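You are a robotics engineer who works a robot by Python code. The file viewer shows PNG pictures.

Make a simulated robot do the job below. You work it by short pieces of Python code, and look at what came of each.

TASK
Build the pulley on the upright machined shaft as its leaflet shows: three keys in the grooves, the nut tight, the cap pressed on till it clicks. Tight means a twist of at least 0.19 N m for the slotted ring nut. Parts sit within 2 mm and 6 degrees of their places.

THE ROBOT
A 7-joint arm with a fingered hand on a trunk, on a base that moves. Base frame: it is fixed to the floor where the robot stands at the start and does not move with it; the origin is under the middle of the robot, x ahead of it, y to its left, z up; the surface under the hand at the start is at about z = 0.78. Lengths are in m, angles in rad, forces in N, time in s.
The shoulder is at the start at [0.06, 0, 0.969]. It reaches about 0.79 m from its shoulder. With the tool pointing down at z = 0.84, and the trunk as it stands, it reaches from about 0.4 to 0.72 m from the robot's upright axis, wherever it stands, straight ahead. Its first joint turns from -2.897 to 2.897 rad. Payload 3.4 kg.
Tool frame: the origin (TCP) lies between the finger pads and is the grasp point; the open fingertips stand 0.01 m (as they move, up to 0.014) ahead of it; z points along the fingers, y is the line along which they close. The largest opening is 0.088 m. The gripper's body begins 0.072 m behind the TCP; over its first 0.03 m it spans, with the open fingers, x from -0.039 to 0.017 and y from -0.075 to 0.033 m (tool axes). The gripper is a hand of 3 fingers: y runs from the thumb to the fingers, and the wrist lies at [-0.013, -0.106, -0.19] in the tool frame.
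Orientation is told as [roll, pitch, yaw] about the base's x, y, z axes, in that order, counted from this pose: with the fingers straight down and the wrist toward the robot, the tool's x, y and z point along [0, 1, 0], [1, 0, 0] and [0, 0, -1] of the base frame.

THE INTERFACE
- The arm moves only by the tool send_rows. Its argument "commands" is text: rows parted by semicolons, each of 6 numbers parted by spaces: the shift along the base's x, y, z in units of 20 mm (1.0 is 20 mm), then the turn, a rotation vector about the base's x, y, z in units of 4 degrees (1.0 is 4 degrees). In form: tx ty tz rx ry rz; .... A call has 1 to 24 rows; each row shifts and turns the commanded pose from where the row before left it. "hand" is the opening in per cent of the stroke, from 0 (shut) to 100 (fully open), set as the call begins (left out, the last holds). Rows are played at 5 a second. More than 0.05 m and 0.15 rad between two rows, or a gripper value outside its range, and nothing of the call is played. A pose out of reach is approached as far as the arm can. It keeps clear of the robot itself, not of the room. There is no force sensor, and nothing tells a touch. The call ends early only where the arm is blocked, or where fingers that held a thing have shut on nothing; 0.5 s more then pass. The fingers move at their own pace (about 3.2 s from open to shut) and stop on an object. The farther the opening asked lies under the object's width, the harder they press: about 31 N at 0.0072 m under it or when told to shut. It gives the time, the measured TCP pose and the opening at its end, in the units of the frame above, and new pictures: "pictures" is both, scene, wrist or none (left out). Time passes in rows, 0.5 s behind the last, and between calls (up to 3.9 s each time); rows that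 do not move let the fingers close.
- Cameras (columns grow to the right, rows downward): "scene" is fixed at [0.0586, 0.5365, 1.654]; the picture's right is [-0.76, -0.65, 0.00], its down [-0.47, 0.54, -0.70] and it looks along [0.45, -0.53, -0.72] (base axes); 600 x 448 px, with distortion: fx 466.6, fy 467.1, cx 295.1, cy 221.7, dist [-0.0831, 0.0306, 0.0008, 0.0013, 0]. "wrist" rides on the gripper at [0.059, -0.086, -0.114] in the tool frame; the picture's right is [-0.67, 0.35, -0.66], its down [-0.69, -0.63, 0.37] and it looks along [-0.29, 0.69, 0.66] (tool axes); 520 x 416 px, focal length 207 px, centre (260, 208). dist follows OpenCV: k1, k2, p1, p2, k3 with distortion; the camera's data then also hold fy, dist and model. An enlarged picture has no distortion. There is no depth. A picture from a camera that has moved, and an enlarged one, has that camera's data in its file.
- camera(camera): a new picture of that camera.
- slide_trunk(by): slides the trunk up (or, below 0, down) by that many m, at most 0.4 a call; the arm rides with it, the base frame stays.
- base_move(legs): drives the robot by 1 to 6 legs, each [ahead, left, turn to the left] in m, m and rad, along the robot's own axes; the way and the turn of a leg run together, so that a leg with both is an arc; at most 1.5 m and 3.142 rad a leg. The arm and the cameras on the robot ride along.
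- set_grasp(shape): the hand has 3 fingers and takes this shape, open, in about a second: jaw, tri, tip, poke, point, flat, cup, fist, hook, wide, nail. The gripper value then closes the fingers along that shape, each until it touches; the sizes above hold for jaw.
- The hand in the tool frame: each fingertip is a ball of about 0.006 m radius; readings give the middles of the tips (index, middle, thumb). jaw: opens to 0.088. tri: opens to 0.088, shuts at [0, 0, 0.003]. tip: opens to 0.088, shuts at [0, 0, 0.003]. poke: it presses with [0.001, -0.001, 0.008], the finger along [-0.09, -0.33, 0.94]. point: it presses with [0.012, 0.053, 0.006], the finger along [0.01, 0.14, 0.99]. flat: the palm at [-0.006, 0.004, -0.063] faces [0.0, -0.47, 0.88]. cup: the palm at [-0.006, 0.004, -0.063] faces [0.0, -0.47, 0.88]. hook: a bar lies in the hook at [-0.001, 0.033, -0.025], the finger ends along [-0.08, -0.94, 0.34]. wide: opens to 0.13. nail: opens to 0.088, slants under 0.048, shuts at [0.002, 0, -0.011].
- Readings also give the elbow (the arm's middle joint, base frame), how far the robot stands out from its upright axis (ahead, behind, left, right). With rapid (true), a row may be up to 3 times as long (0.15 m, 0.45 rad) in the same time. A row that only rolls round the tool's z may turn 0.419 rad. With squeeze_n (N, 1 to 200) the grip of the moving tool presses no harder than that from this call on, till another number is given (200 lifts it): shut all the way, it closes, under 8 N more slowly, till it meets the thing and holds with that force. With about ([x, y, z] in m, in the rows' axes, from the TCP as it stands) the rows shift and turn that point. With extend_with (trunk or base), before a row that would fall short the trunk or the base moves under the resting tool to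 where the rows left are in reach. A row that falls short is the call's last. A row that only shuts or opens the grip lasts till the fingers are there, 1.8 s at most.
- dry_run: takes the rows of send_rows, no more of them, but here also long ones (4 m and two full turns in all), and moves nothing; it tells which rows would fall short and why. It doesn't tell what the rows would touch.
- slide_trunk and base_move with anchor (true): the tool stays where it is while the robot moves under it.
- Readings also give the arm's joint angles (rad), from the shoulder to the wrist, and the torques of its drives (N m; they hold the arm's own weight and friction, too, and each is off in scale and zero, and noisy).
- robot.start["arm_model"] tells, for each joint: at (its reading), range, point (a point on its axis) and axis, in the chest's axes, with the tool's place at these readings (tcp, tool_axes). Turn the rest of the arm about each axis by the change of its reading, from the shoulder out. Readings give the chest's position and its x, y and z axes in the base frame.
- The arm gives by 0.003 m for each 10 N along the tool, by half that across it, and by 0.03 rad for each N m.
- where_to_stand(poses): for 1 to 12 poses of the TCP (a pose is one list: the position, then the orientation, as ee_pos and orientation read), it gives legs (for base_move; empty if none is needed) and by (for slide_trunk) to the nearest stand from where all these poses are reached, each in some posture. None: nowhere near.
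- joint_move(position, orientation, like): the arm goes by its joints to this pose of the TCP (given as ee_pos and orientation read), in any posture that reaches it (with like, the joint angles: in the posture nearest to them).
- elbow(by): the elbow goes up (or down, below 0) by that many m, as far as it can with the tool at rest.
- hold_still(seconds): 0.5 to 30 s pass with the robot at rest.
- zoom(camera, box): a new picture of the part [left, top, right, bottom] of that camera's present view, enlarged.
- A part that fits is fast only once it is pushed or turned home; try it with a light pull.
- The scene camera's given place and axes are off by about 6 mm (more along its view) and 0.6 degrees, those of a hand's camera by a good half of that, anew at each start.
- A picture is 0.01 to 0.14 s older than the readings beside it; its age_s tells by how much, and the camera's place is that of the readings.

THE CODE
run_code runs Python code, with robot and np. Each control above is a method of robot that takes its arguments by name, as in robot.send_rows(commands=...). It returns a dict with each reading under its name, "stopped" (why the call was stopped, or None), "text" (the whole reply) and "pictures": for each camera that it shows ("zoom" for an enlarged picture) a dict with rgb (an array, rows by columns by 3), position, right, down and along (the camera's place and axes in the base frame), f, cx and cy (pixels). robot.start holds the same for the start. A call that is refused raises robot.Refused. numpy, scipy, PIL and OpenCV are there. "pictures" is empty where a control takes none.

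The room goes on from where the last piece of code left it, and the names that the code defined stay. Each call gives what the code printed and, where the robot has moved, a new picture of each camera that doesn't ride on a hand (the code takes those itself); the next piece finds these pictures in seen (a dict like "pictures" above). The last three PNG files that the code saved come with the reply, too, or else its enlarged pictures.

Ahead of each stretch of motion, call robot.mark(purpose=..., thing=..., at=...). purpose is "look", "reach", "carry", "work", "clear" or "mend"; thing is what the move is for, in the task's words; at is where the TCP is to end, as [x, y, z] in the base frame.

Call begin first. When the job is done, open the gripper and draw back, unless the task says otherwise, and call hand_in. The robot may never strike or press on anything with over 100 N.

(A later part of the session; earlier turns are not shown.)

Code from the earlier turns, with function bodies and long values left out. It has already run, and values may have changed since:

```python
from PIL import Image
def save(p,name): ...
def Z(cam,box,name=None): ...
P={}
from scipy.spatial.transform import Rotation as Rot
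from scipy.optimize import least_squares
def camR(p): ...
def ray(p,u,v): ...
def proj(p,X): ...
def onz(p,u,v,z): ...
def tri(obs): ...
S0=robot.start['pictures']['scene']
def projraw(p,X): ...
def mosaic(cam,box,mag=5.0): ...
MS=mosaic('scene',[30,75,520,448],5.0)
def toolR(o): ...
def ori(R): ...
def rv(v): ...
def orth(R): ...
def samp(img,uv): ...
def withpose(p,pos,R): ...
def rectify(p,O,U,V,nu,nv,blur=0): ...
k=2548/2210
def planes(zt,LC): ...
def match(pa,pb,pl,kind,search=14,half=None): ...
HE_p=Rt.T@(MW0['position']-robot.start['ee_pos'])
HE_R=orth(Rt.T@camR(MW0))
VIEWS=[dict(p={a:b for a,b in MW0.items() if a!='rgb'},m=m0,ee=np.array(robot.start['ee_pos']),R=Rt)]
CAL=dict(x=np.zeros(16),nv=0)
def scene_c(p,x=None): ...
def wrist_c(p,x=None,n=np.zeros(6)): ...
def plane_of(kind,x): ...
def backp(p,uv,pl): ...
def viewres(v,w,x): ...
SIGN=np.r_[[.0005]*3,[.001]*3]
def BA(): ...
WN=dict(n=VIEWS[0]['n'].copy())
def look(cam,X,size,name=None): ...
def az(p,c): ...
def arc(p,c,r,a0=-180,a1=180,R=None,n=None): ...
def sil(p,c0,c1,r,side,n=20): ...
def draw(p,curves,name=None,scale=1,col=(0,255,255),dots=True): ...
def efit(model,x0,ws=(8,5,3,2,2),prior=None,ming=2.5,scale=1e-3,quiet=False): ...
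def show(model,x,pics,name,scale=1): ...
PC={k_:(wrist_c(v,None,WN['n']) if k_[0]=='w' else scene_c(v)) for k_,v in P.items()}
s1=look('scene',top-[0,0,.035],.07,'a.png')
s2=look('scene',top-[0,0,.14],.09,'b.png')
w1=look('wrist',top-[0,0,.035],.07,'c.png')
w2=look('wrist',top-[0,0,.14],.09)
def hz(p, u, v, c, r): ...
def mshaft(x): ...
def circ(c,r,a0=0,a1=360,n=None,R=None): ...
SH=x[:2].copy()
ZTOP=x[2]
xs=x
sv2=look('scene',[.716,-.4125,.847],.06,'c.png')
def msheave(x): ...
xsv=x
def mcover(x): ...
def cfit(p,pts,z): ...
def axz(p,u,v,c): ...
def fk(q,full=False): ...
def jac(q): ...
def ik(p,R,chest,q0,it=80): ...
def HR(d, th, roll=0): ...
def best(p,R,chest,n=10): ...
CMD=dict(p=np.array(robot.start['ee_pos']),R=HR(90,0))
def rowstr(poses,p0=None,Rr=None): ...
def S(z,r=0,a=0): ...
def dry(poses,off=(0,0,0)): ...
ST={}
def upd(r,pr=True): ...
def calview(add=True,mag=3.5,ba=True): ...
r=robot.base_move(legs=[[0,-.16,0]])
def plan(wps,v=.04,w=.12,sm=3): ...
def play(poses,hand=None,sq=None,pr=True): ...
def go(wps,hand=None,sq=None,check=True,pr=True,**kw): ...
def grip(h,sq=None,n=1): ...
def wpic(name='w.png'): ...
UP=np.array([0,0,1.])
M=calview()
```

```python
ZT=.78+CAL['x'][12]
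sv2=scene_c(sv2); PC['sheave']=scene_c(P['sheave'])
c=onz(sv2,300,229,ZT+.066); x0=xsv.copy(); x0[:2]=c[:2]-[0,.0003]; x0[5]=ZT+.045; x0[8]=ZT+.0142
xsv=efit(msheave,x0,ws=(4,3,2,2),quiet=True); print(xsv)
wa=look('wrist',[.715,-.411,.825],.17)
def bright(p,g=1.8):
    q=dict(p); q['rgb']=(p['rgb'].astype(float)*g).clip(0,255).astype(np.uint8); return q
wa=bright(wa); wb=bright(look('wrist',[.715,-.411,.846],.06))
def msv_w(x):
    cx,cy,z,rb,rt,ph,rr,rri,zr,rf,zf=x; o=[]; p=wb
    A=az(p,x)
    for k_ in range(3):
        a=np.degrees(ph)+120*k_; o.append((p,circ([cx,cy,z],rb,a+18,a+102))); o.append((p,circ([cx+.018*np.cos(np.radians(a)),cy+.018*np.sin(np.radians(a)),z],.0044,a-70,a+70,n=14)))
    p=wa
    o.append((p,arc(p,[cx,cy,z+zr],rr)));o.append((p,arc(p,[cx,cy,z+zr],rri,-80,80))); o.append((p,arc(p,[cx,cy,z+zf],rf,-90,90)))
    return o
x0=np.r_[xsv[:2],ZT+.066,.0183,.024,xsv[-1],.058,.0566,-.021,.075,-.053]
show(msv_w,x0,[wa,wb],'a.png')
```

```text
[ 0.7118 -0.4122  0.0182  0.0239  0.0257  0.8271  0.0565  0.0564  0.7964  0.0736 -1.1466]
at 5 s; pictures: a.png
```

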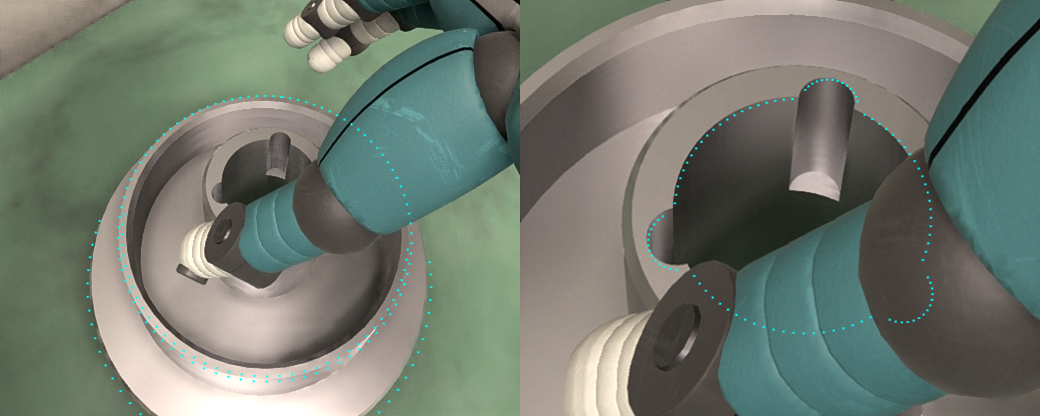

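```python
def msv_w(x):
    cx,cy,z,rb,ph,zr,rf,zf=x; o=[]; p=wb; rr=.0565
    a=np.degrees(ph); o.append((p,circ([cx,cy,z],rb,a+18,a+102))); o.append((p,circ([cx,cy,z],rb,a-40,a-18)))
    for a in(np.degrees(ph),np.degrees(ph)+120): o.append((p,circ([cx+.018*np.cos(np.radians(a)),cy+.018*np.sin(np.radians(a)),z],.0044,a-70,a+70,n=14)))
    p=wa
    o.append((p,arc(p,[cx,cy,z+zr],rr,-200,70))); o.append((p,arc(p,[cx,cy,z+zf],rf,-120,80)))
    return o
x=efit(msv_w,np.r_[xsv[:2],ZT+.066,.0183,xsv[-1],-.021,.073,-.053],ws=(6,4,3,2,2)); print(x,np.degrees(x[4]))
xsw=x
def tcp_from_cam(p):
    # tool pose that goes with this (raw) wrist picture
    R=orth(camR(p))@HE_R.T; return np.array(p['position'])-R@HE_p,R
def upd_he():
    global HE_p,HE_R
    HE_p=np.mean([v['R'].T@(v['p']['position']-v['ee']) for v in VIEWS]+[[.059,-.086,-.114]]*4,axis=0); HE_R=orth(sum(v['R'].T@camR(v['p']) for v in VIEWS))
upd_he(); print(HE_p)
for v in VIEWS: print(Rot.from_matrix(v['R'].T@orth(camR(v['p']))@HE_R.T).as_rotvec()*1e3)
tp,tR=tcp_from_cam(wa['raw']); print(tp,ST['ee_pos'],CMD['p'])
q=np.array(ST['joint angles']); print('fk',np.array(ST['chest axes']).T@fk(q)[0]+ST['chest position'])
def ball(p,c,r):
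    d=c-p['position']; d/=np.linalg.norm(d); e=np.cross(d,UP); e/=np.linalg.norm(e); return circ(c,r,n=40,R=np.c_[e,np.cross(d,e),d])
tips=tp+np.array(ST['fingertips'])@tR.T
ps=[bright(look('wrist',tips[:2].mean(0),.05)),bright(look('wrist',tips[2],.04)),bright(look('scene',tips[2],.05))]
Image.fromarray(np.hstack([draw(p,[ball(p,t,.006) for t in tips])[:410,50:470] for p in ps])).save('a.png')
```

```text
inl ['16/21', '8/8', '13/14', '2/14', '35/67', '26/50'] sd [0.04 0.05 0.09 0.03 2.71 0.11 0.07 0.25]
[ 0.7118 -0.4115  0.8492  0.0183 -1.1402 -0.0237  0.0718 -0.0479] -65.32997779980045
[ 0.0591 -0.0857 -0.1133]
[-1.476   0.2568  0.9266]
[ 0.2663 -0.3865  1.0045]
[ 1.2097  0.1297 -1.9311]
[ 0.7142 -0.4097  0.8848] [0.713, -0.4084, 0.8859] [ 0.712 -0.412  0.885]
fk [ 0.7147 -0.4098  0.8839]
at 5 s; pictures: a.png
```

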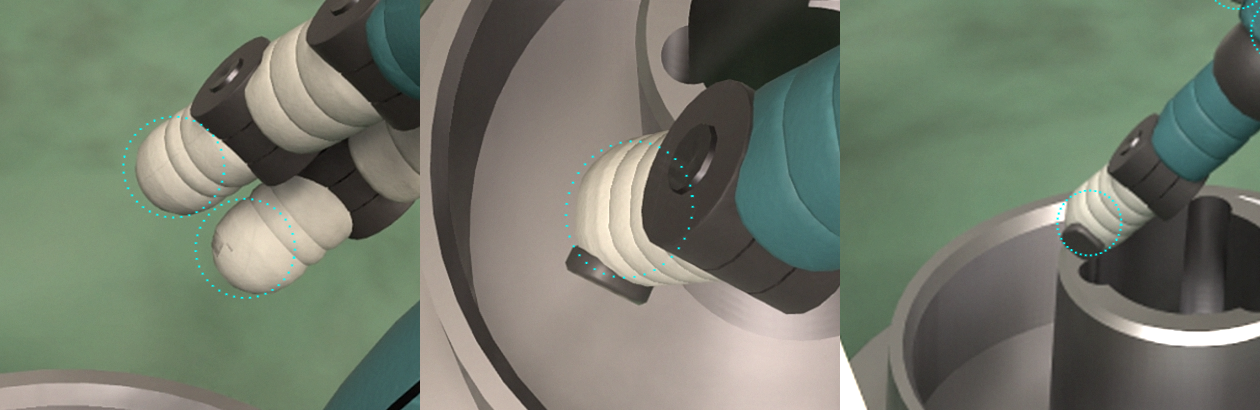

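```python
def fit_tip(p,c,a0,a1,r=.0055):
    # outline of a fingertip between picture angles a0..a1 (0 = right, 90 = down)
    d=c-p['position']; d/=np.linalg.norm(d); e=np.cross(p['down'],d); e/=np.linalg.norm(e); B=np.c_[e,np.cross(d,e),d]
    m=lambda x:[(p,circ(c+B[:,0]*x[0]+B[:,1]*x[1],x[2],a0,a1,n=40,R=B))]
    x=efit(m,[.0005,0,r],ws=(9,6,4,3,2)); return c+B[:,0]*x[0]+B[:,1]*x[1],x,m(x)[0][1]
TIPOBS=[]; cs=[]
for i,(p,a0,a1,r_) in enumerate([(ps[0],70,235,.0055),(ps[0],70,235,.0055),(ps[1],150,255,.006)]):
    c,x,C=fit_tip(p,tips[i],a0,a1,r_); print(x*1e3); cs.append(C)
    d=camR(p).T@(c-p['position']); TIPOBS.append((d/np.linalg.norm(d),np.array(ST['fingertips'][i]),.0003 if i<2 else .0007))
Image.fromarray(np.hstack([draw(p,cs)[:410,50:470] for p in ps[:2]])).save('a.png')
```

```text
inl ['34/40'] sd [0.04 0.03 0.03]
[1.1259 0.117  5.6148]
inl ['28/40'] sd [0.04 0.02 0.03]
[ 1.7793 -0.437   5.6754]
inl ['31/40'] sd [0.09 0.04 0.09]
[1.0096 0.044  5.9858]
at 5 s; pictures: a.png
```

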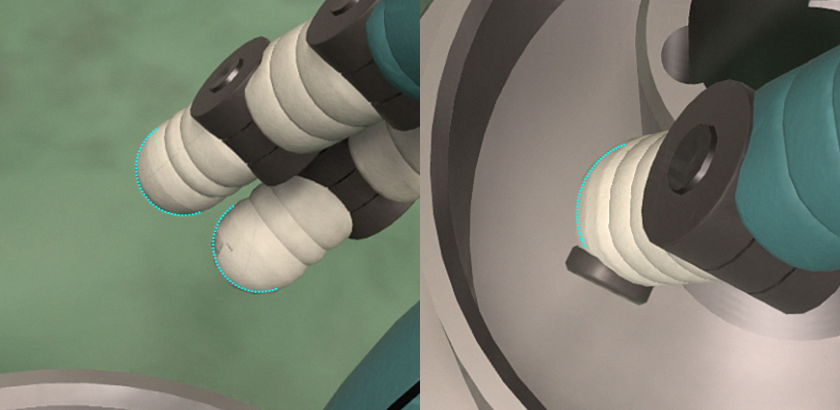

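```python
PTOBS=[]
def addpt(i,pw,Xw,ps_,Xs,sig=(.0003,.0003,.001),h=None):
    ds=camR(ps_).T@(Xs-ps_['position']); PTOBS.append((i,camR(pw).T@(Xw-pw['position']),ds/np.linalg.norm(ds),np.array(sig),h))
addpt(2,wb,xsw[:3],sv2,np.r_[xsv[:2],ZT+.066],h=.066)
def BA(pr=True):
    def res(y):
        x=y[:16]; o=[x/np.r_[[.005]*3,[.008]*3,[.0025]*3,[.005]*3,.01,.02,.05,.05]]
        for i,v in enumerate(VIEWS):
            nz=y[16+6*i:22+6*i]; o+=[nz/SIGN,viewres(v,wrist_c(v['p'],x,nz),x)]
        for d,t,s in TIPOBS:
            q=(HE_R@rv(x[9:12])).T@(t-HE_p-HE_R@x[6:9]); o.append((q-d*(q@d))/(s*2))
        sc=scene_c(S0,x)
        for i,Xc,ds,sig,h in PTOBS:
            w=wrist_c(VIEWS[i]['p'],x,y[16+6*i:22+6*i]); D=np.linalg.norm(Xc); dw=camR(w)@Xc/D; d=camR(sc)@ds
            n=np.cross(dw,d); n/=np.linalg.norm(n); t=np.linalg.solve(np.c_[dw,-d,n],sc['position']-w['position'])
            o.append([t[2]/sig[0],(t[0]-D)/sig[2]])
            if h: o.append([((w['position']+dw*t[0])[2]-.78-x[12]-h)/.001])
        return np.concatenate(o)
    y0=np.r_[CAL['x'],np.concatenate([v.get('n',np.zeros(6)) for v in VIEWS])]
    s=least_squares(res,y0,x_scale=1e-3,max_nfev=25); CAL['x']=s.x[:16]; sd=np.sqrt(np.diag(np.linalg.inv(s.jac.T@s.jac)))
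    print('x',(s.x[:16]*1e3).round(2),'\nsd',(sd[:16]*1e3).round(2))
    for i,v in enumerate(VIEWS):
        v['n']=s.x[16+6*i:22+6*i]
        if pr and i>=len(VIEWS)-3: print(i,(v['n']*1e3).round(2),{a:len(b) for a,b in v['m'].items()})
BA(); WN['n']=VIEWS[-1]['n'].copy()
def recal(X,pold,h):
    # a point seen by the scene camera at height h over the table, under the present calibration
    uv=proj(pold,np.array(X))[0]; return onz(scene_c(pold),*uv,.78+CAL['x'][12]+h)
def cur():
    p=robot.camera(camera='wrist')['pictures']['wrist']; n=WN['n']
    return tcp_from_cam(withpose(p,p['position']+n[:3],rv(n[3:])@orth(camR(p))))
def sync():
    p,R=cur(); print('sync',((p-CMD['p'])*1e3).round(2),(Rot.from_matrix(R@CMD['R'].T).as_rotvec()*1e3).round(1)); CMD.update(p=p,R=R)
hub=recal(np.r_[xsv[:2],ZT+.066],sv2,.066); ZT=.78+CAL['x'][12]; print(hub); sync()
def dv(a): return np.array([np.cos(np.radians(a)),np.sin(np.radians(a)),0])
tgt=hub-.001*dv(15)-.0095*UP
robot.mark(purpose='reach',thing='upper pulley half (sheave)',at=tgt.tolist())
go([(tgt+.025*UP,HR(15,40)),(tgt,HR(15,40))],v=.012,sm=2)
WN['n']=np.zeros(6); print(cur()[0]-tgt)
a=look('wrist',hub,.13); save(bright(a),'a.png'); b=look('scene',hub,.13,'b.png')
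```

```text
x [ 1.12 -2.93 -2.55 -3.45 -0.4   2.08 -1.49  0.06  1.31 -9.01  5.77 -5.38  0.41 -7.5   9.32  3.28] 
sd [2.24 1.79 1.56 0.38 0.6  1.9  0.4  0.5  1.54 1.52 1.12 1.44 1.41 1.8  1.65 0.68]
0 [-0.31  0.05 -0.17 -0.37  0.56 -0.79] {'table': 130, 'leaf': 117}
1 [ 0.58 -0.09  0.56 -0.17 -0.76  0.6 ] {'table': 63, 'leaf': 101}
2 [-0.29  0.07 -0.36  0.16  0.25 -0.08] {'table': 0, 'leaf': 0}
[ 0.713  -0.4124  0.8464]
sync [ 1.84  2.43 -0.58] [-2.3  0.6  6.2]
5 rows
t 6.9 stop None ee [0.7128, -0.415, 0.8382] d_mm [ 0.7 -2.3  1.3] d_mrad [ 2.5 -5.4 -6. ] w 0.0718 
 q [0.098, 1.051, -0.499, 1.038, 0.337, 0.243, 1.11] tau [0.21, -9.82, -1.77, -6.59, 0.06, -0.65, -0.02] 
 tips [[0.0052, 0.0423, 0.0028], [-0.0083, 0.0414, 0.0027], [0.0004, -0.0426, 0.0024]] chest [0.0007, -0.1616, 0.9682]
["joints allow a turn about the tool's z of: [0.524, -0.873]"]
[ 0.0005 -0.0008  0.0014]
at 7 s; pictures: scene, a.png, b.png
```

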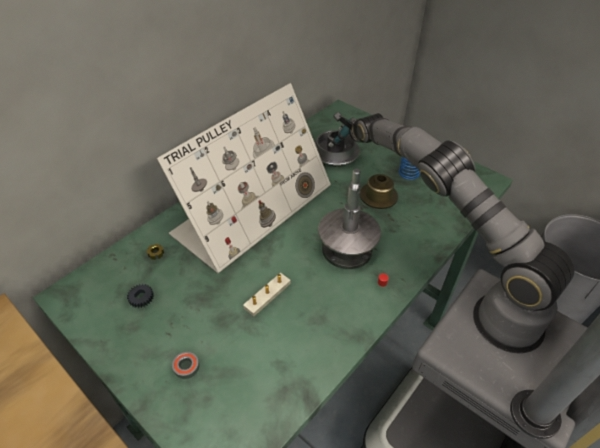

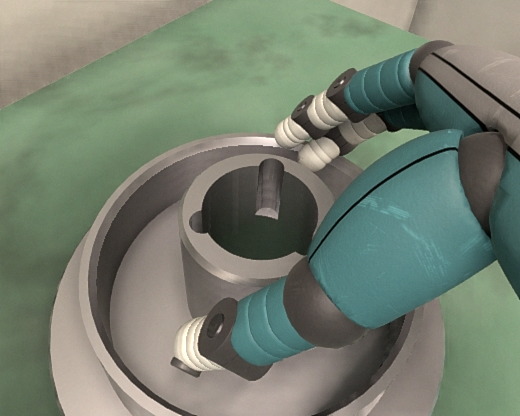

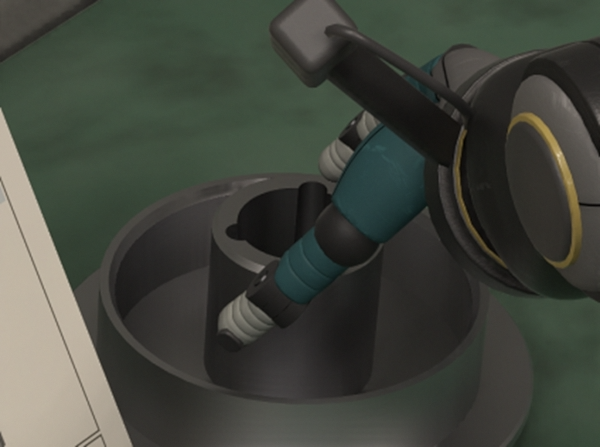

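```python
def wmos(box,mag=3.,g=1.5):
    M=mosaic('wrist',box,mag); raw={a:b for a,b in M.items() if a!='rgb'}; M=bright(wrist_c(M,None,WN['n']),g); M['raw']=raw; return M
W1=wmos([130,150,370,380],3.5)
def sheave_curves(p,pose,dm):
    c=np.array(pose[:3]); R=rv([pose[3],pose[4],0]); ph=np.degrees(pose[5]); n=R[:,2]; rb,rg,rr,zr,rri,rf,zf,rt=dm; o=[]; A=az(p,c)
    for k_ in range(3):
        a=ph+120*k_; o.append((p,circ(c,rb,a+18,a+102,R=R))); o.append((p,circ(c+R@dv(a)*.018,rg,a-70,a+70,n=14,R=R)))
    o.append((p,arc(p,c+n*zr,rr,-185,75,R=R,n=90))); o.append((p,arc(p,c+n*zr,rri,-100,70,R=R,n=60))); o.append((p,arc(p,c+n*zf,rf,-95,85,R=R,n=60))); o.append((p,arc(p,c,rt,-200,-60,R=R)))
    return o
m=lambda x:sheave_curves(W1,np.r_[x[:3],0,0,x[3]],np.r_[.01825,x[4:]])
x0=np.r_[hub,-1.143,.0043,.0565,-.021,.0545,.0725,-.05,.024]
x=efit(m,x0,ws=(5,4,3,2,2)); print(x,np.degrees(x[3])); show(m,x,[W1],'a.png')
```

```text
inl ['21/21', '14/14', '21/21', '14/14', '21/21', '8/14', '20/90', '21/60', '36/60', '35/35'] sd [0.04 0.06 0.1  1.84 0.03 0.08 0.07 0.05 0.06 0.13 0.03]
[ 0.713  -0.4126  0.8459 -1.1494  0.0043  0.0562 -0.0199  0.0545  0.073  -0.0495  0.024 ] -65.85636688192835
at 7 s; pictures: a.png
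```

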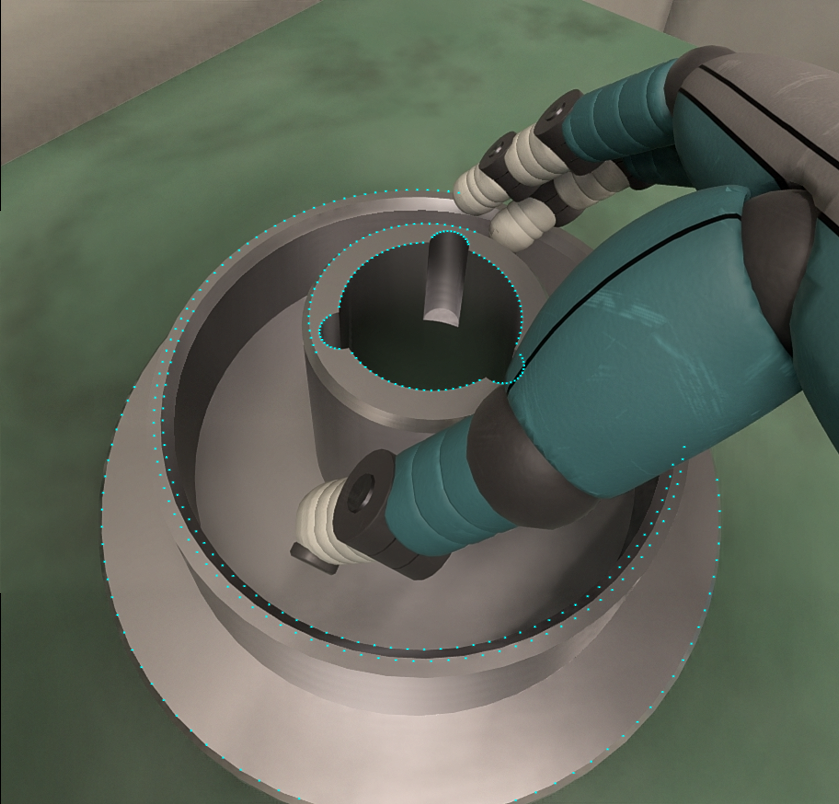

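```python
x0=x.copy(); x0[5:10]=[.057,-.024,.055,.073,-.05]
x=efit(m,x0,ws=(5,4,3,2,2)); print(x,np.degrees(x[3])); DM=np.r_[.01825,x[4:]]; svpose=np.r_[x[:3],0,0,x[3]]
print('free',efit(lambda y:sheave_curves(W1,y,DM),svpose,ws=(3,2,2)))
sync()
go([(tgt,HR(15,40))],hand=0,sq=40,check=False); grip(0,n=2)
def svfit(pose,ws=(8,5,3,2,2)):
    global W1
    W1=wmos([130,150,370,380],3.5); m=lambda y:sheave_curves(W1,y,DM); y=efit(m,pose,ws=ws); show(m,y,[W1],'a.png'); print('sheave',y[:3],'tilt mrad',y[3:5]*1e3,'phase',np.degrees(y[5])); return y
svpose=svfit(svpose)
```

```text
inl ['21/21', '14/14', '21/21', '14/14', '21/21', '8/14', '86/90', '60/60', '36/60', '35/35'] sd [0.04 0.06 0.1  1.83 0.03 0.05 0.05 0.05 0.07 0.12 0.03]
[ 0.7131 -0.4127  0.8458 -1.1487  0.0043  0.0553 -0.0219  0.0553  0.073  -0.0495  0.024 ] -65.81588491042409
inl ['21/21', '14/14', '21/21', '14/14', '21/21', '8/14', '86/90', '60/60', '42/60', '35/35'] sd [0.01 0.01 0.02 0.44 0.42 1.87]
free [ 0.713  -0.4127  0.8458  0.0002 -0.0018 -1.1482]
sync [ 0.46 -0.79  1.37] [ 1.7 -5.5 -2.5]
1 rows
t 7.8 stop None ee [0.7118, -0.4129, 0.8362] d_mm [-0.3 -0.2 -0.7] d_mrad [-4.9  3.  -2. ] w 0.0532 
 q [0.087, 1.051, -0.51, 1.045, 0.335, 0.243, 1.115] tau [-0.3, -10.56, -2.33, -5.92, -0.03, -0.59, 0.06] 
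 tips [[0.0051, 0.0326, 0.004], [-0.0088, 0.0323, 0.003], [-0.0005, -0.0326, 0.0028]] chest [0.0007, -0.1615, 0.9682]
["joints allow a turn about the tool's z of: [0.524, -0.873]"]
t 8.9 stop None ee [0.712, -0.4129, 0.8364] d_mm [-0.1 -0.2 -0.5] d_mrad [-4.9  3.  -2. ] w 0.0365 
 q [0.089, 1.051, -0.508, 1.044, 0.333, 0.243, 1.112] tau [0.57, -10.36, -1.86, -5.82, -0.02, -0.42, 0.02] 
 tips [[0.0038, 0.0279, 0.0033], [-0.0088, 0.0278, 0.0036], [0.0, -0.0285, 0.0028]] chest [0.0007, -0.1615, 0.9682]
["joints allow a turn about the tool's z of: [0.524, -0.873]"]
inl ['21/21', '14/14', '21/21', '14/14', '21/21', '7/14', '87/90', '60/60', '44/60', '34/35'] sd [0.01 0.01 0.02 0.45 0.44 1.88]
sheave [ 0.7121 -0.4132  0.8446] tilt mrad [0.6694 0.4555] phase -65.96825943060789
at 9 s; pictures: scene, a.png
```

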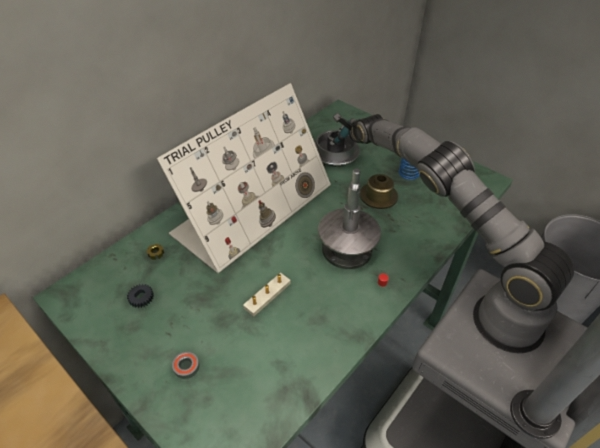

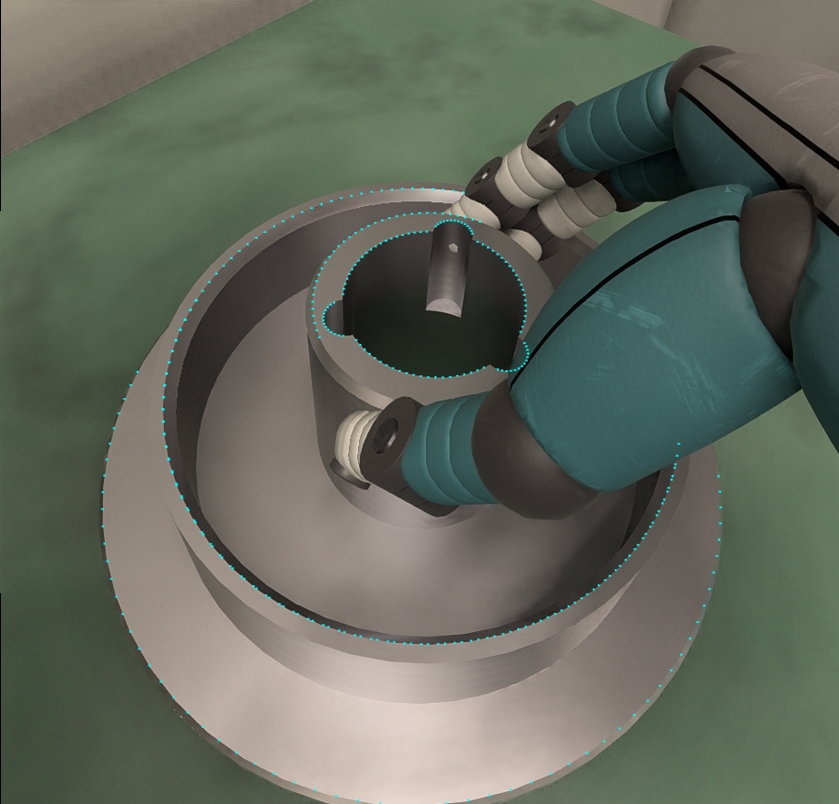

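```python
def reshaft():
    global s1,s2,w1,w2,SH,ZTOP,xs,GPH
    n0=VIEWS[0]['n']; s1=scene_c(s1); s2=scene_c(s2); PC['shaft']=scene_c(P['shaft']); PC['shaft2']=scene_c(P['shaft2'])
    w1=wrist_c({**w1,**w1['raw']},None,n0); w2=wrist_c({**w2,**w2['raw']},None,n0); PC['wshaft']=wrist_c(P['wshaft'],None,n0)
    top,e=tri([(PC['shaft2'],310,19),(PC['wshaft'],408,62)]); top+=[.0004,-.0004,.0004]
    xs=efit(mshaft,np.r_[top,xs[3:7],top[2]-.179,.073],ws=(6,4,3,2,2),quiet=True); SH=xs[:2].copy(); ZTOP=xs[2]; print('shaft',xs)
reshaft()
def groove(p,c,ph,rg,z0,z1):
    g=np.r_[c[:2],0]+.018*dv(ph); h=np.degrees(2*np.arcsin(rg/2/.018)); o=[(p,circ(g+z0*UP,rg,ph+120,ph+240,n=20)),(p,circ(g+z1*UP,rg,ph+115,ph+245,n=20))]
    for s in(-1,1): e=np.r_[c[:2],0]+.018*dv(ph+s*h); o.append((p,np.linspace(e+(z0-.003)*UP,e+(z1+.003)*UP,20)))
    return o
mg=lambda x:groove(s2,SH,np.degrees(x[0]),x[1],x[2],x[3])
x=efit(mg,[np.radians(119.4),.0043,ZTOP-.102,ZTOP-.130],ws=(5,3,2,2)); print(np.degrees(x[0]),x[1],x[2:]-ZTOP); GPH=np.degrees(x[0])-120
show(mg,x,[s2],'b.png')
sync(); tp,tR=cur(); off=tR.T@(svpose[:3]-tp); print('hub top in tool',off)
dl=GPH-np.degrees(svpose[5]); Rp=rv([0,0,np.radians(dl)])@tR
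tgt=S(ZTOP+.066+.014)-Rp@off
robot.mark(purpose='carry',thing='upper pulley half (sheave)',at=(S(ZTOP-.102)-Rp@off).tolist())
go([(tp+.05*UP,tR,.015),([.62,-.40,1.01],rv([0,0,np.radians(dl*.3)])@tR),([.49,-.30,1.11],rv([0,0,np.radians(dl*.7)])@tR),(tgt+[0,-.03,.005],Rp),(tgt,Rp,.012)],v=.035)
tp,tR=cur(); svpose=svfit(np.r_[tp+tR@off,0,0,np.radians(GPH)])
c=look('scene',S(1.05),.2,'c.png')
```

```text
shaft [ 0.4544 -0.1222  1.0308  0.0068  0.008   0.0125  0.018   0.8523  0.0727]
inl ['20/20', '19/20', '19/20', '15/20'] sd [0.96 0.02 0.04 0.05]
119.02515052902622 0.0043474449149162415 [-0.1019 -0.1299]
sync [-0.94  0.33 -1.66] [-2.8  2.1 -3.1]
hub top in tool [ 0.0066  0.0011 -0.0067]
23 rows
t 10.6 stop stopped in row 5: the held thing left the tool; the commanded pose is now the measured one ee [0.699, -0.4127, 0.8978] d_mm [ 245.8 -290.  -203.6] d_mrad [    2.8    -0.9 -1089.2] w 0.005 
 q [0.126, 0.88, -0.445, 1.11, 0.321, 0.312, 0.995] tau [0.25, -10.12, -1.42, -6.44, 0.08, -0.64, -0.02] 
 tips [[0.0052, 0.0109, 0.0033], [-0.009, 0.0089, 0.0029], [0.0, -0.0065, 0.0015]] chest [0.0006, -0.1615, 0.9682]
["joints allow a turn about the tool's z of: [0.524, -1.745]", 'stopped in row 5: the held thing left the tool; the commanded pose is now the measured one']
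Traceback (most recent call last):
  File "code28", line 20, in <module>
    go([(tp+.05*UP,tR,.015),([.62,-.40,1.01],rv([0,0,np.radians(dl*.3)])@tR),([.49,-.30,1.11],rv([0,0,np.radians(dl*.7)])@tR),(tgt+[0,-.03,.005],Rp),(tgt,Rp,.012)],v=.035)
    ~~^^^^^^^^^^^^^^^^^^^^^^^^^^^^^^^^^^^^^^^^^^^^^^^^^^^^^^^^^^^^^^^^^^^^^^^^^^^^^^^^^^^^^^^^^^^^^^^^^^^^^^^^^^^^^^^^^^^^^^^^^^^^^^^^^^^^^^^^^^^^^^^^^^^^^^^^^^^^^^^^^^^^^
  File "code21", line 32, in go
    return play(ps,hand,sq,pr)
  File "code21", line 24, in play
    if r['stopped']: raise RuntimeError('stopped: '+str(r['stopped']))
                     ^^^^^^^^^^^^^^^^^^^^^^^^^^^^^^^^^^^^^^^^^^^^^^^^^
RuntimeError: stopped: stopped in row 5: the held thing left the tool; the commanded pose is now the measured one
at 11 s; pictures: scene, b.png
```

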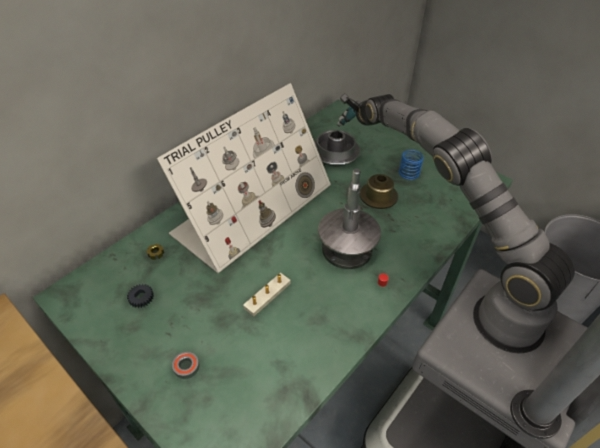

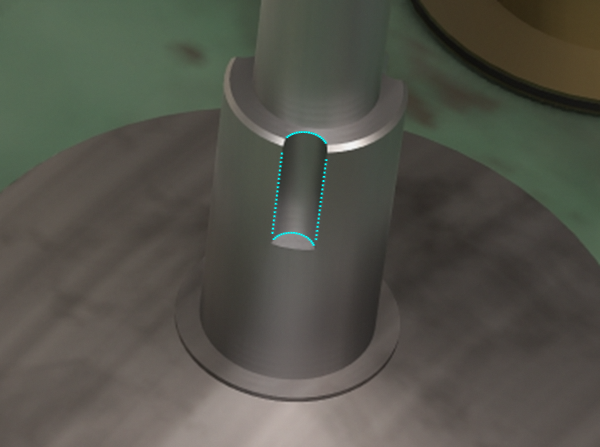

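```python
CMD.update(p=np.array(ST['ee_pos']),R=toolR(ST['orientation'])); sync()
sv2=look('scene',hub,.06); PC['sheave']=look('scene',hub-.025*UP,.15)
x=efit(msheave,np.r_[hub[:2],xsv[2:5],ZT+.045,xsv[6:8],ZT+.0142,xsv[9:]],ws=(14,10,6,4,3,2,2)); print(x,np.degrees(x[-1]),hub)
show(msheave,x,[sv2,PC['sheave']],'a.png')
a=look('wrist',CMD['p']-.02*UP,.14); save(bright(a),'b.png')
c=look('scene',CMD['p']+.02*UP,.12); save(bright(c),'c.png')
```

```text
sync [0.66 0.61 0.07] [1.3 1.1 0.1]
inl ['21/21', '12/14', '19/21', '10/14', '21/21', '9/14', '26/40', '38/40', '74/90', '39/40', '32/37'] sd [0.02 0.02 0.02 0.04 0.03 0.04 0.03 0.05 0.07 0.06 2.92]
[ 0.7132 -0.4138  0.0182  0.0238  0.0257  0.8243  0.0552  0.0552  0.7949  0.0738 -1.0643] -60.97942974216945 [ 0.713  -0.4124  0.8464]
at 11 s; pictures: a.png, b.png, c.png
```

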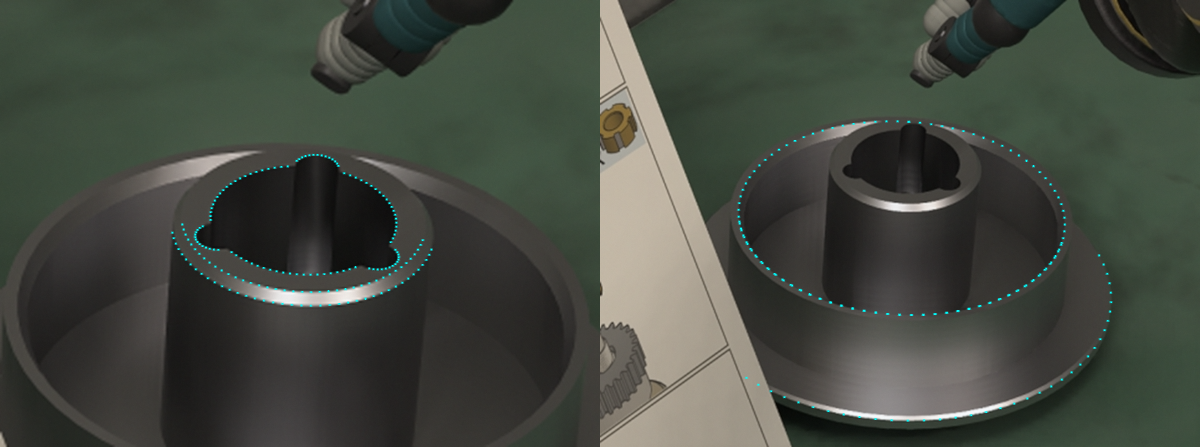

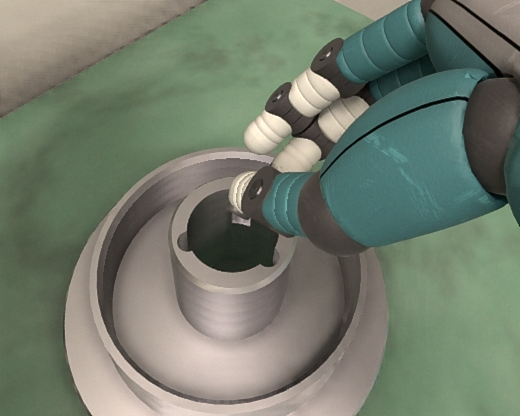

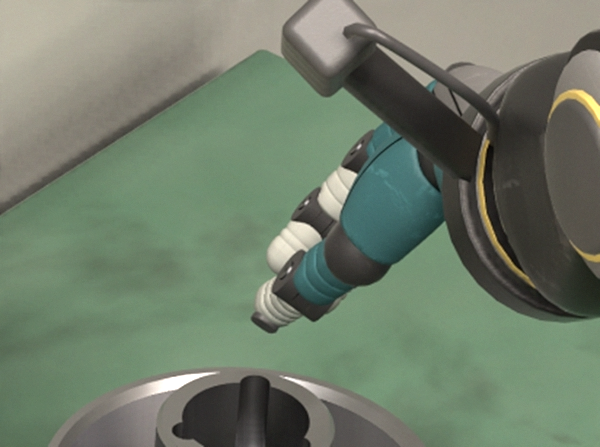

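```python
xsv=x; hub=np.r_[x[:2],ZT+.066]
tgt=hub-.001*dv(15)-.022*UP
robot.mark(purpose='mend',thing='upper pulley half (sheave)',at=tgt.tolist())
go([(tgt+.040*UP,HR(15,35))],hand=76,v=.004,sm=3)
for i in range(3):
    if ST['grip_width']>.064: break
    upd(robot.hold_still(seconds=.6))
print(cur()[0]-CMD['p']); wpic()
```

```text
11 rows
t 13.2 stop None ee [0.7125, -0.4133, 0.8655] d_mm [0.3 0.7 1.1] d_mrad [-7.2 -4.1  0. ] w 0.0687 
 q [0.077, 1.047, -0.569, 0.932, 0.29, 0.428, 1.134] tau [-0.19, -10.08, -2.39, -6.62, -0.09, -0.46, 0.06] 
 tips [[0.0044, 0.0393, 0.004], [-0.009, 0.0391, 0.004], [-0.0005, -0.0396, 0.0028]] chest [0.0007, -0.1615, 0.9682]
["joints allow a turn about the tool's z of: [0.349, -1.571]"]
[0.0002 0.0003 0.0009]
at 13 s; pictures: scene, w.png
```

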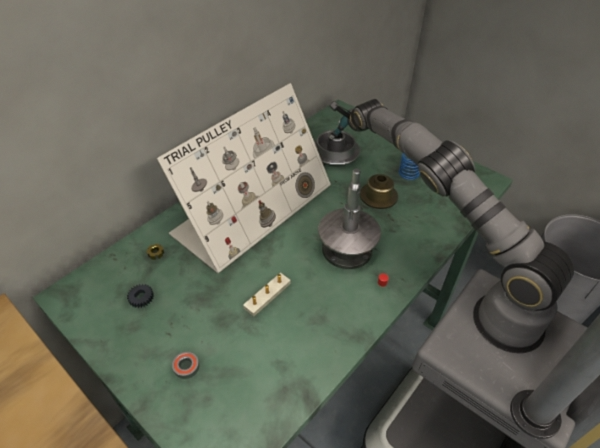

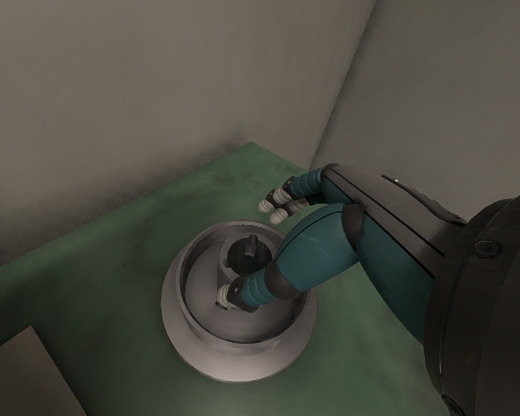

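```python
sync(); go([(tgt,HR(15,35))],v=.012,sm=2)
grip(50,sq=200)
upd(robot.hold_still(seconds=.6))
svpose=svfit(np.r_[hub,0,0,xsv[-1]])
tp,tR=cur(); print(tp-tgt,tR.T@(svpose[:3]-tp))
c=look('scene',hub-.01*UP,.08); save(bright(c),'c.png')
```

```text
sync [0.24 0.26 0.95] [-6.  -4.5 -0.1]
5 rows
t 14.8 stop None ee [0.7131, -0.4139, 0.8234] d_mm [ 0.9  0.1 -1. ] d_mrad [-2.5  5.4 -0. ] w 0.0686 
 q [0.087, 1.122, -0.555, 0.93, 0.302, 0.363, 1.145] tau [0.17, -9.46, -2.52, -5.13, -0.11, -0.39, 0.07] 
 tips [[0.0044, 0.0393, 0.004], [-0.009, 0.0391, 0.004], [-0.0005, -0.0396, 0.0028]] chest [0.0006, -0.1613, 0.9682]
["joints allow a turn about the tool's z of: [0.349, -1.571]"]
t 16.3 stop None ee [0.7139, -0.4162, 0.8224] d_mm [ 1.7 -2.2 -2. ] d_mrad [-0.6  5.9 -0. ] w 0.0419 
 q [0.091, 1.124, -0.552, 0.927, 0.302, 0.365, 1.143] tau [-0.52, -10.19, -2.3, -6.4, -0.04, -0.49, 0.09] 
 tips [[0.0061, 0.0278, 0.003], [-0.0087, 0.0276, 0.0025], [0.0, -0.0304, 0.0031]] chest [0.0009, -0.1616, 0.9681]
["joints allow a turn about the tool's z of: [0.349, -1.571]"]
t 16.9 stop None ee [0.7137, -0.4165, 0.8227] d_mm [ 1.5 -2.5 -1.7] d_mrad [-2.5  5.4 -0. ] w 0.0458 
 q [0.089, 1.124, -0.553, 0.927, 0.302, 0.365, 1.143] tau [-0.6, -10.19, -1.76, -6.45, 0.04, -0.34, 0.08] 
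 tips [[0.0057, 0.0277, 0.0043], [-0.0084, 0.0281, 0.0035], [-0.0003, -0.0312, 0.0032]] chest [0.0008, -0.1617, 0.9682]
inl ['21/21', '14/14', '21/21', '14/14', '21/21', '4/14', '87/90', '60/60', '43/60', '35/35'] sd [0.01 0.01 0.02 0.41 0.4  1.9 ]
sheave [ 0.7132 -0.4159  0.8461] tilt mrad [-0.3042 -0.4317] phase -61.42852585571005
[ 0.0007 -0.0025 -0.0004] [ 0.0129 -0.0006 -0.0178]
at 17 s; pictures: scene, a.png, c.png
```

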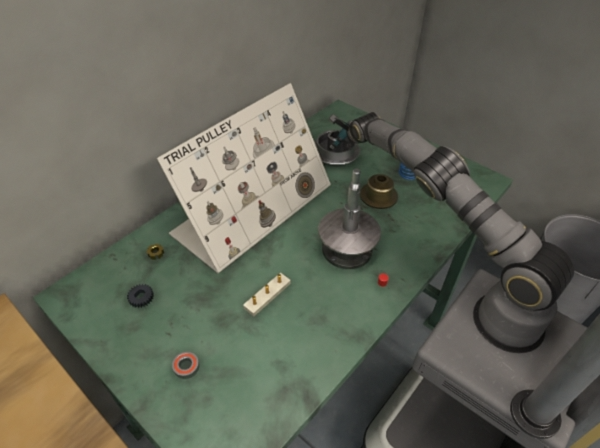

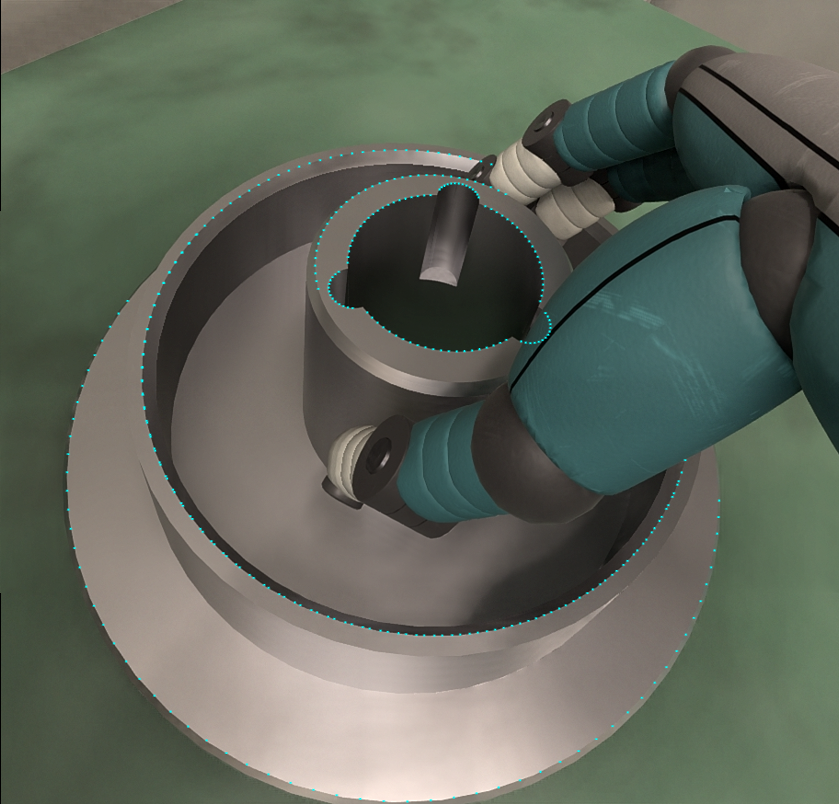

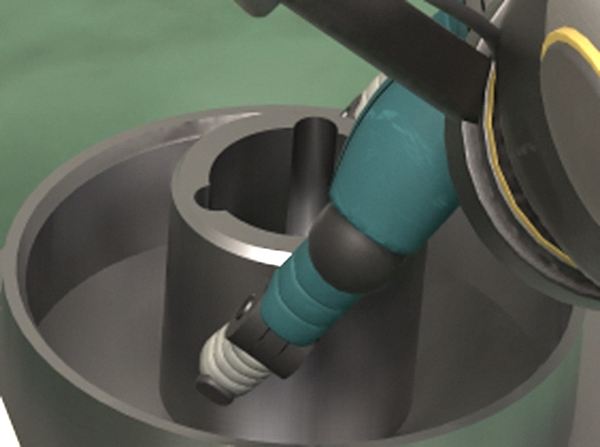

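```python
off0=tR.T@(svpose[:3]-tp)
p0=CMD['p'].copy()
robot.mark(purpose='carry',thing='upper pulley half (sheave)',at=S(ZTOP-.124).tolist())
play([(p0+h*UP,CMD['R']) for h in(0,0,.001,.003,.005,.007,.009,.010)],hand=38)
tp,tR=cur(); svpose=svfit(np.r_[tp+tR@off0,svpose[3:]],ws=(14,10,6,4,3,2))
print(tp-CMD['p'],tR.T@(svpose[:3]-tp),off0)
c=look('scene',hub-.025*UP,.15); save(bright(c),'c.png')
```

```text
t 19.4 stop None ee [0.7145, -0.4143, 0.8285] d_mm [ 2.3 -0.3 -5.9] d_mrad [2.9 4.8 1. ] w 0.0362 
 q [0.084, 1.11, -0.555, 0.932, 0.3, 0.377, 1.143] tau [-0.1, -18.01, -4.38, -13.46, 0.11, -2.71, 0.37] 
 tips [[0.0037, 0.0258, 0.0045], [-0.01, 0.027, 0.0036], [-0.0031, -0.0303, 0.0029]] chest [0.0012, -0.1624, 0.9692]
["joints allow a turn about the tool's z of: [0.349, -1.571]"]
inl ['21/21', '14/14', '21/21', '14/14', '20/21', '2/14', '87/90', '60/60', '39/60', '35/35'] sd [0.01 0.01 0.02 0.42 0.41 1.92]
sheave [ 0.712  -0.4151  0.8468] tilt mrad [-1.2354  0.1674] phase -60.00680307700587
[ 0.0014 -0.0013 -0.0052] [ 0.0087 -0.0007 -0.0154] [ 0.0129 -0.0006 -0.0178]
at 19 s; pictures: scene, a.png, c.png
```

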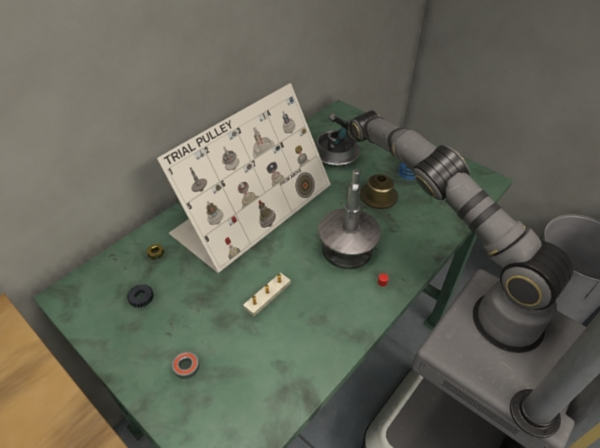

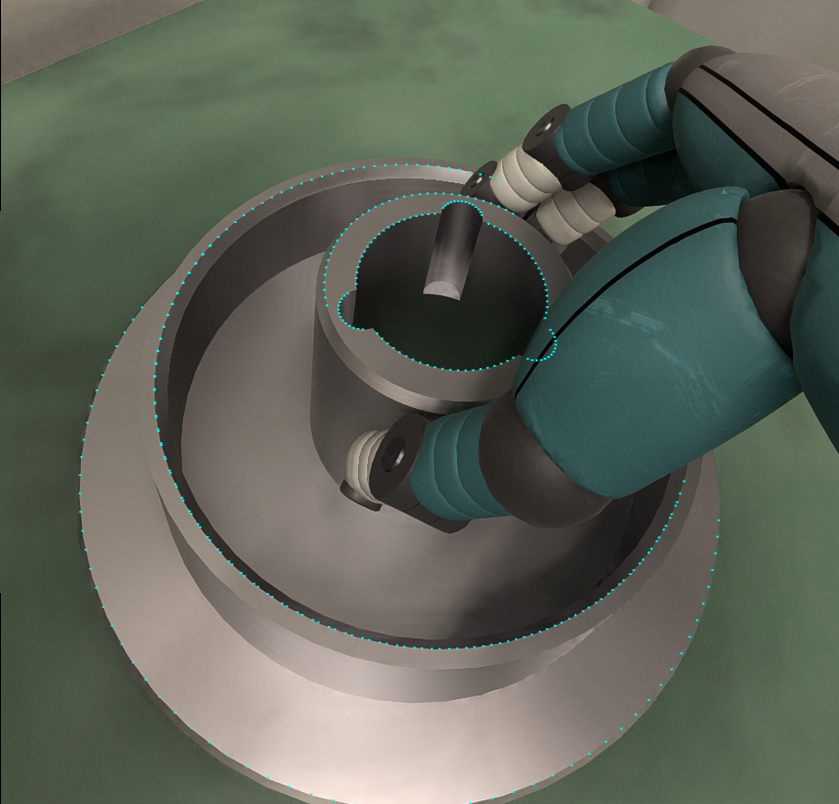

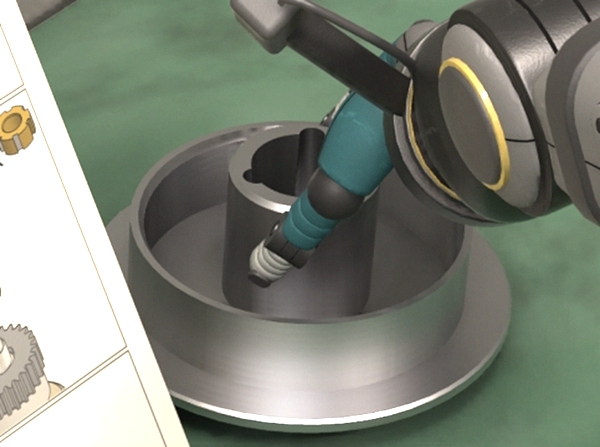

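```python
TAU0=np.array([-0.3,-10.1,-2.15,-6.3,-0.03,-0.44,0.07])
def force(tau0=None):
    J=jac(np.array(ST['joint angles'])); d=np.array(ST['joint torques'])-(TAU0 if tau0 is None else tau0); w=1/np.array([.4,.5,.35,.5,.08,.1,.04])
    return np.linalg.lstsq(J[:3].T*w[:,None],d*w,rcond=None)[0]
print('force',force())
def scene_sheave(c,ph,ws=(10,6,4,3,2,2)):
    pa=look('scene',c,.06); pb=look('scene',c-.025*UP,.15)
    def m(y):
        c=y[:3]; R=rv([y[3],y[4],0]); n=R[:,2]; o=[]
        for k_ in range(3):
            a=np.degrees(y[5])+120*k_; o.append((pa,circ(c,DM[0],a+18,a+102,R=R))); o.append((pa,circ(c+R@dv(a)*.018,DM[1],a-70,a+70,n=14,R=R)))
        o.append((pb,arc(pb,c+n*DM[3],DM[2],R=R))); return o
    y=efit(m,np.r_[c,0,0,ph],ws=ws,quiet=True); return y,pa,pb,m
y,pa,pb,m=scene_sheave(svpose[:3],svpose[5]); print(y,np.degrees(y[5]),onz(pa,*proj(pa,y[:3])[0],hub[2])-hub)
upd(robot.hold_still(seconds=1.0)); print('force',force())
tp,tR=cur(); svpose=svfit(svpose); print(tp-CMD['p'],tR.T@(svpose[:3]-tp))
Image.fromarray(W1['rgb'][100:560,250:700]).save('a.png')
```

```text
force [ 2.7246 -1.1613 12.0154]
[ 0.7119 -0.413   0.8464  0.0007  0.0014 -1.0469] -59.9828116639002 [-0.0013  0.0008  0.    ]
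t 20.4 stop None ee [0.7129, -0.4148, 0.8281] d_mm [ 0.7 -0.8 -6.3] d_mrad [0.9 4.3 1. ] w 0.0371 
 q [0.086, 1.108, -0.555, 0.932, 0.298, 0.375, 1.141] tau [-0.24, -16.56, -4.0, -13.21, 0.2, -2.49, 0.44] 
 tips [[0.0048, 0.0265, 0.0035], [-0.0096, 0.0256, 0.0031], [-0.0014, -0.0305, 0.0029]] chest [0.001, -0.1624, 0.9693]
force [ 4.3625 -1.427   9.6746]
inl ['21/21', '14/14', '21/21', '14/14', '19/21', '3/14', '85/90', '60/60', '38/60', '35/35'] sd [0.01 0.01 0.02 0.45 0.43 1.86]
sheave [ 0.7115 -0.4144  0.8462] tilt mrad [ 0.1164 -1.9754] phase -60.84930574358256
[ 0.0008 -0.0008 -0.0042] [ 0.008  -0.0009 -0.0139]
at 20 s; pictures: scene, a.png
```

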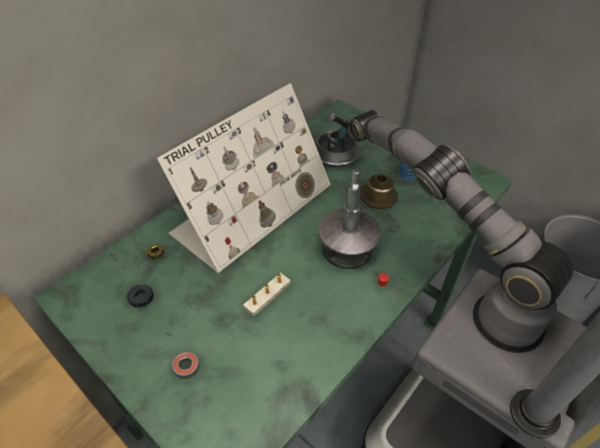

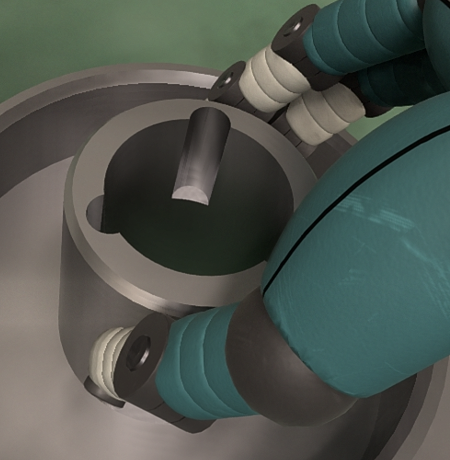

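```python
p0=CMD['p'].copy()
play([(p0+h*UP,CMD['R']) for h in(.0035,.007)],hand=0)
print('force',force())
tp,tR=cur(); svpose=svfit(svpose,ws=(14,10,6,4,3,2)); print(tp-CMD['p'],tR.T@(svpose[:3]-tp))
Image.fromarray(W1['rgb'][100:560,250:700]).save('a.png')
y,pa,pb,m=scene_sheave(svpose[:3],svpose[5]); print(y,np.degrees(y[5]),onz(pa,*proj(pa,y[:3])[0],hub[2])-hub)
```

```text
t 21.3 stop None ee [0.7143, -0.4145, 0.8344] d_mm [ 2.1 -0.5 -7. ] d_mrad [2.9 4.8 1. ] w 0.0334 
 q [0.084, 1.101, -0.559, 0.925, 0.298, 0.389, 1.143] tau [0.34, -19.84, -4.68, -15.42, 0.14, -3.16, 0.44] 
 tips [[0.0043, 0.0262, 0.0027], [-0.0105, 0.026, 0.0037], [-0.0043, -0.0292, 0.0019]] chest [0.0015, -0.1625, 0.9692]
["joints allow a turn about the tool's z of: [0.349, -1.571]"]
force [ 2.9212 -1.3707 14.879 ]
inl ['21/21', '14/14', '21/21', '14/14', '16/21', '1/14', '88/90', '60/60', '45/60', '35/35'] sd [0.01 0.01 0.02 0.45 0.4  1.94]
sheave [ 0.7115 -0.4141  0.8489] tilt mrad [ 21.3609 -80.0008] phase -61.883746211139744
[ 0.0028  0.     -0.0068] [ 0.0053 -0.0008 -0.0136]
[ 0.7143 -0.417   0.8463 -0.0009  0.0009 -1.1031] -63.203889747619996 [ 0.001 -0.003  0.   ]
at 21 s; pictures: scene, a.png
```

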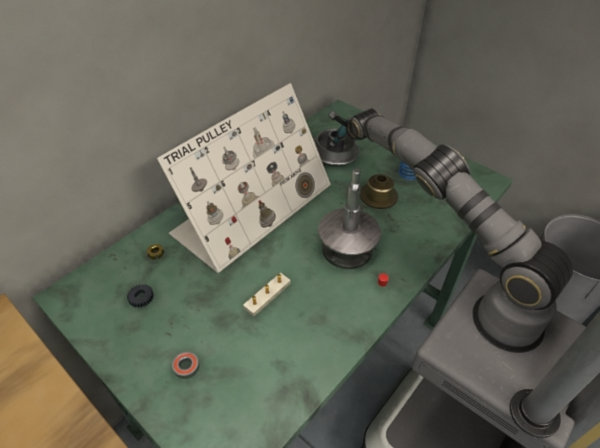

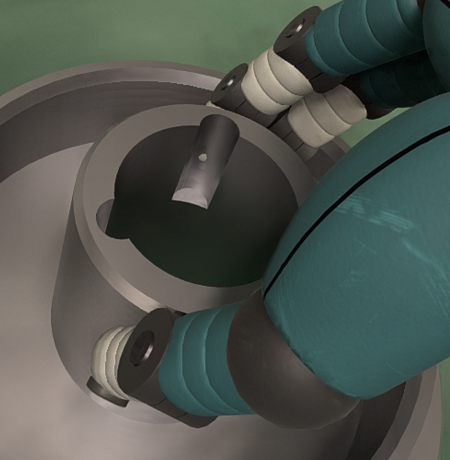

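```python
p0=CMD['p'].copy()
play([(p0+h*UP,CMD['R']) for h in(.003,.005)])
print('force',force())
tp,tR=cur(); svpose=svfit(svpose+[0,0,.003,0,0,0],ws=(14,10,6,4,3,2)); print(tp-CMD['p'],tR.T@(svpose[:3]-tp))
def tips_in_part(pose):
    tp,tR=cur(); R=rv([pose[3],pose[4],0]); T=(tp+np.array(ST['fingertips'])@tR.T-pose[:3])@R
    return [(round(np.hypot(*t[:2])*1e3,1),round(np.degrees(np.arctan2(t[1],t[0])-pose[5])),round(t[2]*1e3,1)) for t in T]
print(np.array(tips_in_part(svpose)))
c=look('scene',hub-.025*UP,.15); save(bright(c),'c.png')
```

```text
t 22.9 stop None ee [0.7115, -0.4139, 0.8486] d_mm [-0.7  0.1  2.2] d_mrad [1.2 3.3 1. ] w 0.0333 
 q [0.08, 1.065, -0.559, 0.946, 0.295, 0.401, 1.131] tau [-0.28, -17.67, -4.68, -13.69, 0.09, -2.49, 0.41] 
 tips [[0.0052, 0.0238, 0.0034], [-0.0112, 0.0287, 0.0042], [-0.0056, -0.0293, 0.002]] chest [0.0013, -0.1625, 0.9694]
["joints allow a turn about the tool's z of: [0.349, -1.571]"]
force [ 1.4497 -0.6815 12.3205]
inl ['12/21', '2/14', '4/21', '5/14', '5/21', '6/14', '26/90', '9/60', '19/60', '3/35'] sd [0.03 0.03 0.06 0.86 0.79 3.26]
sheave [ 0.7095 -0.413   0.8525] tilt mrad [-31.9243 -21.5634] phase -62.60263204559493
[-0.0004  0.0005  0.002 ] [ 0.0006 -0.0011 -0.0045]
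[[ 26.1   6.   -4.9]
 [ 29.7 -22.  -15. ]
 [ 28.6 171.   -7.8]]
at 23 s; pictures: scene, a.png, c.png
```

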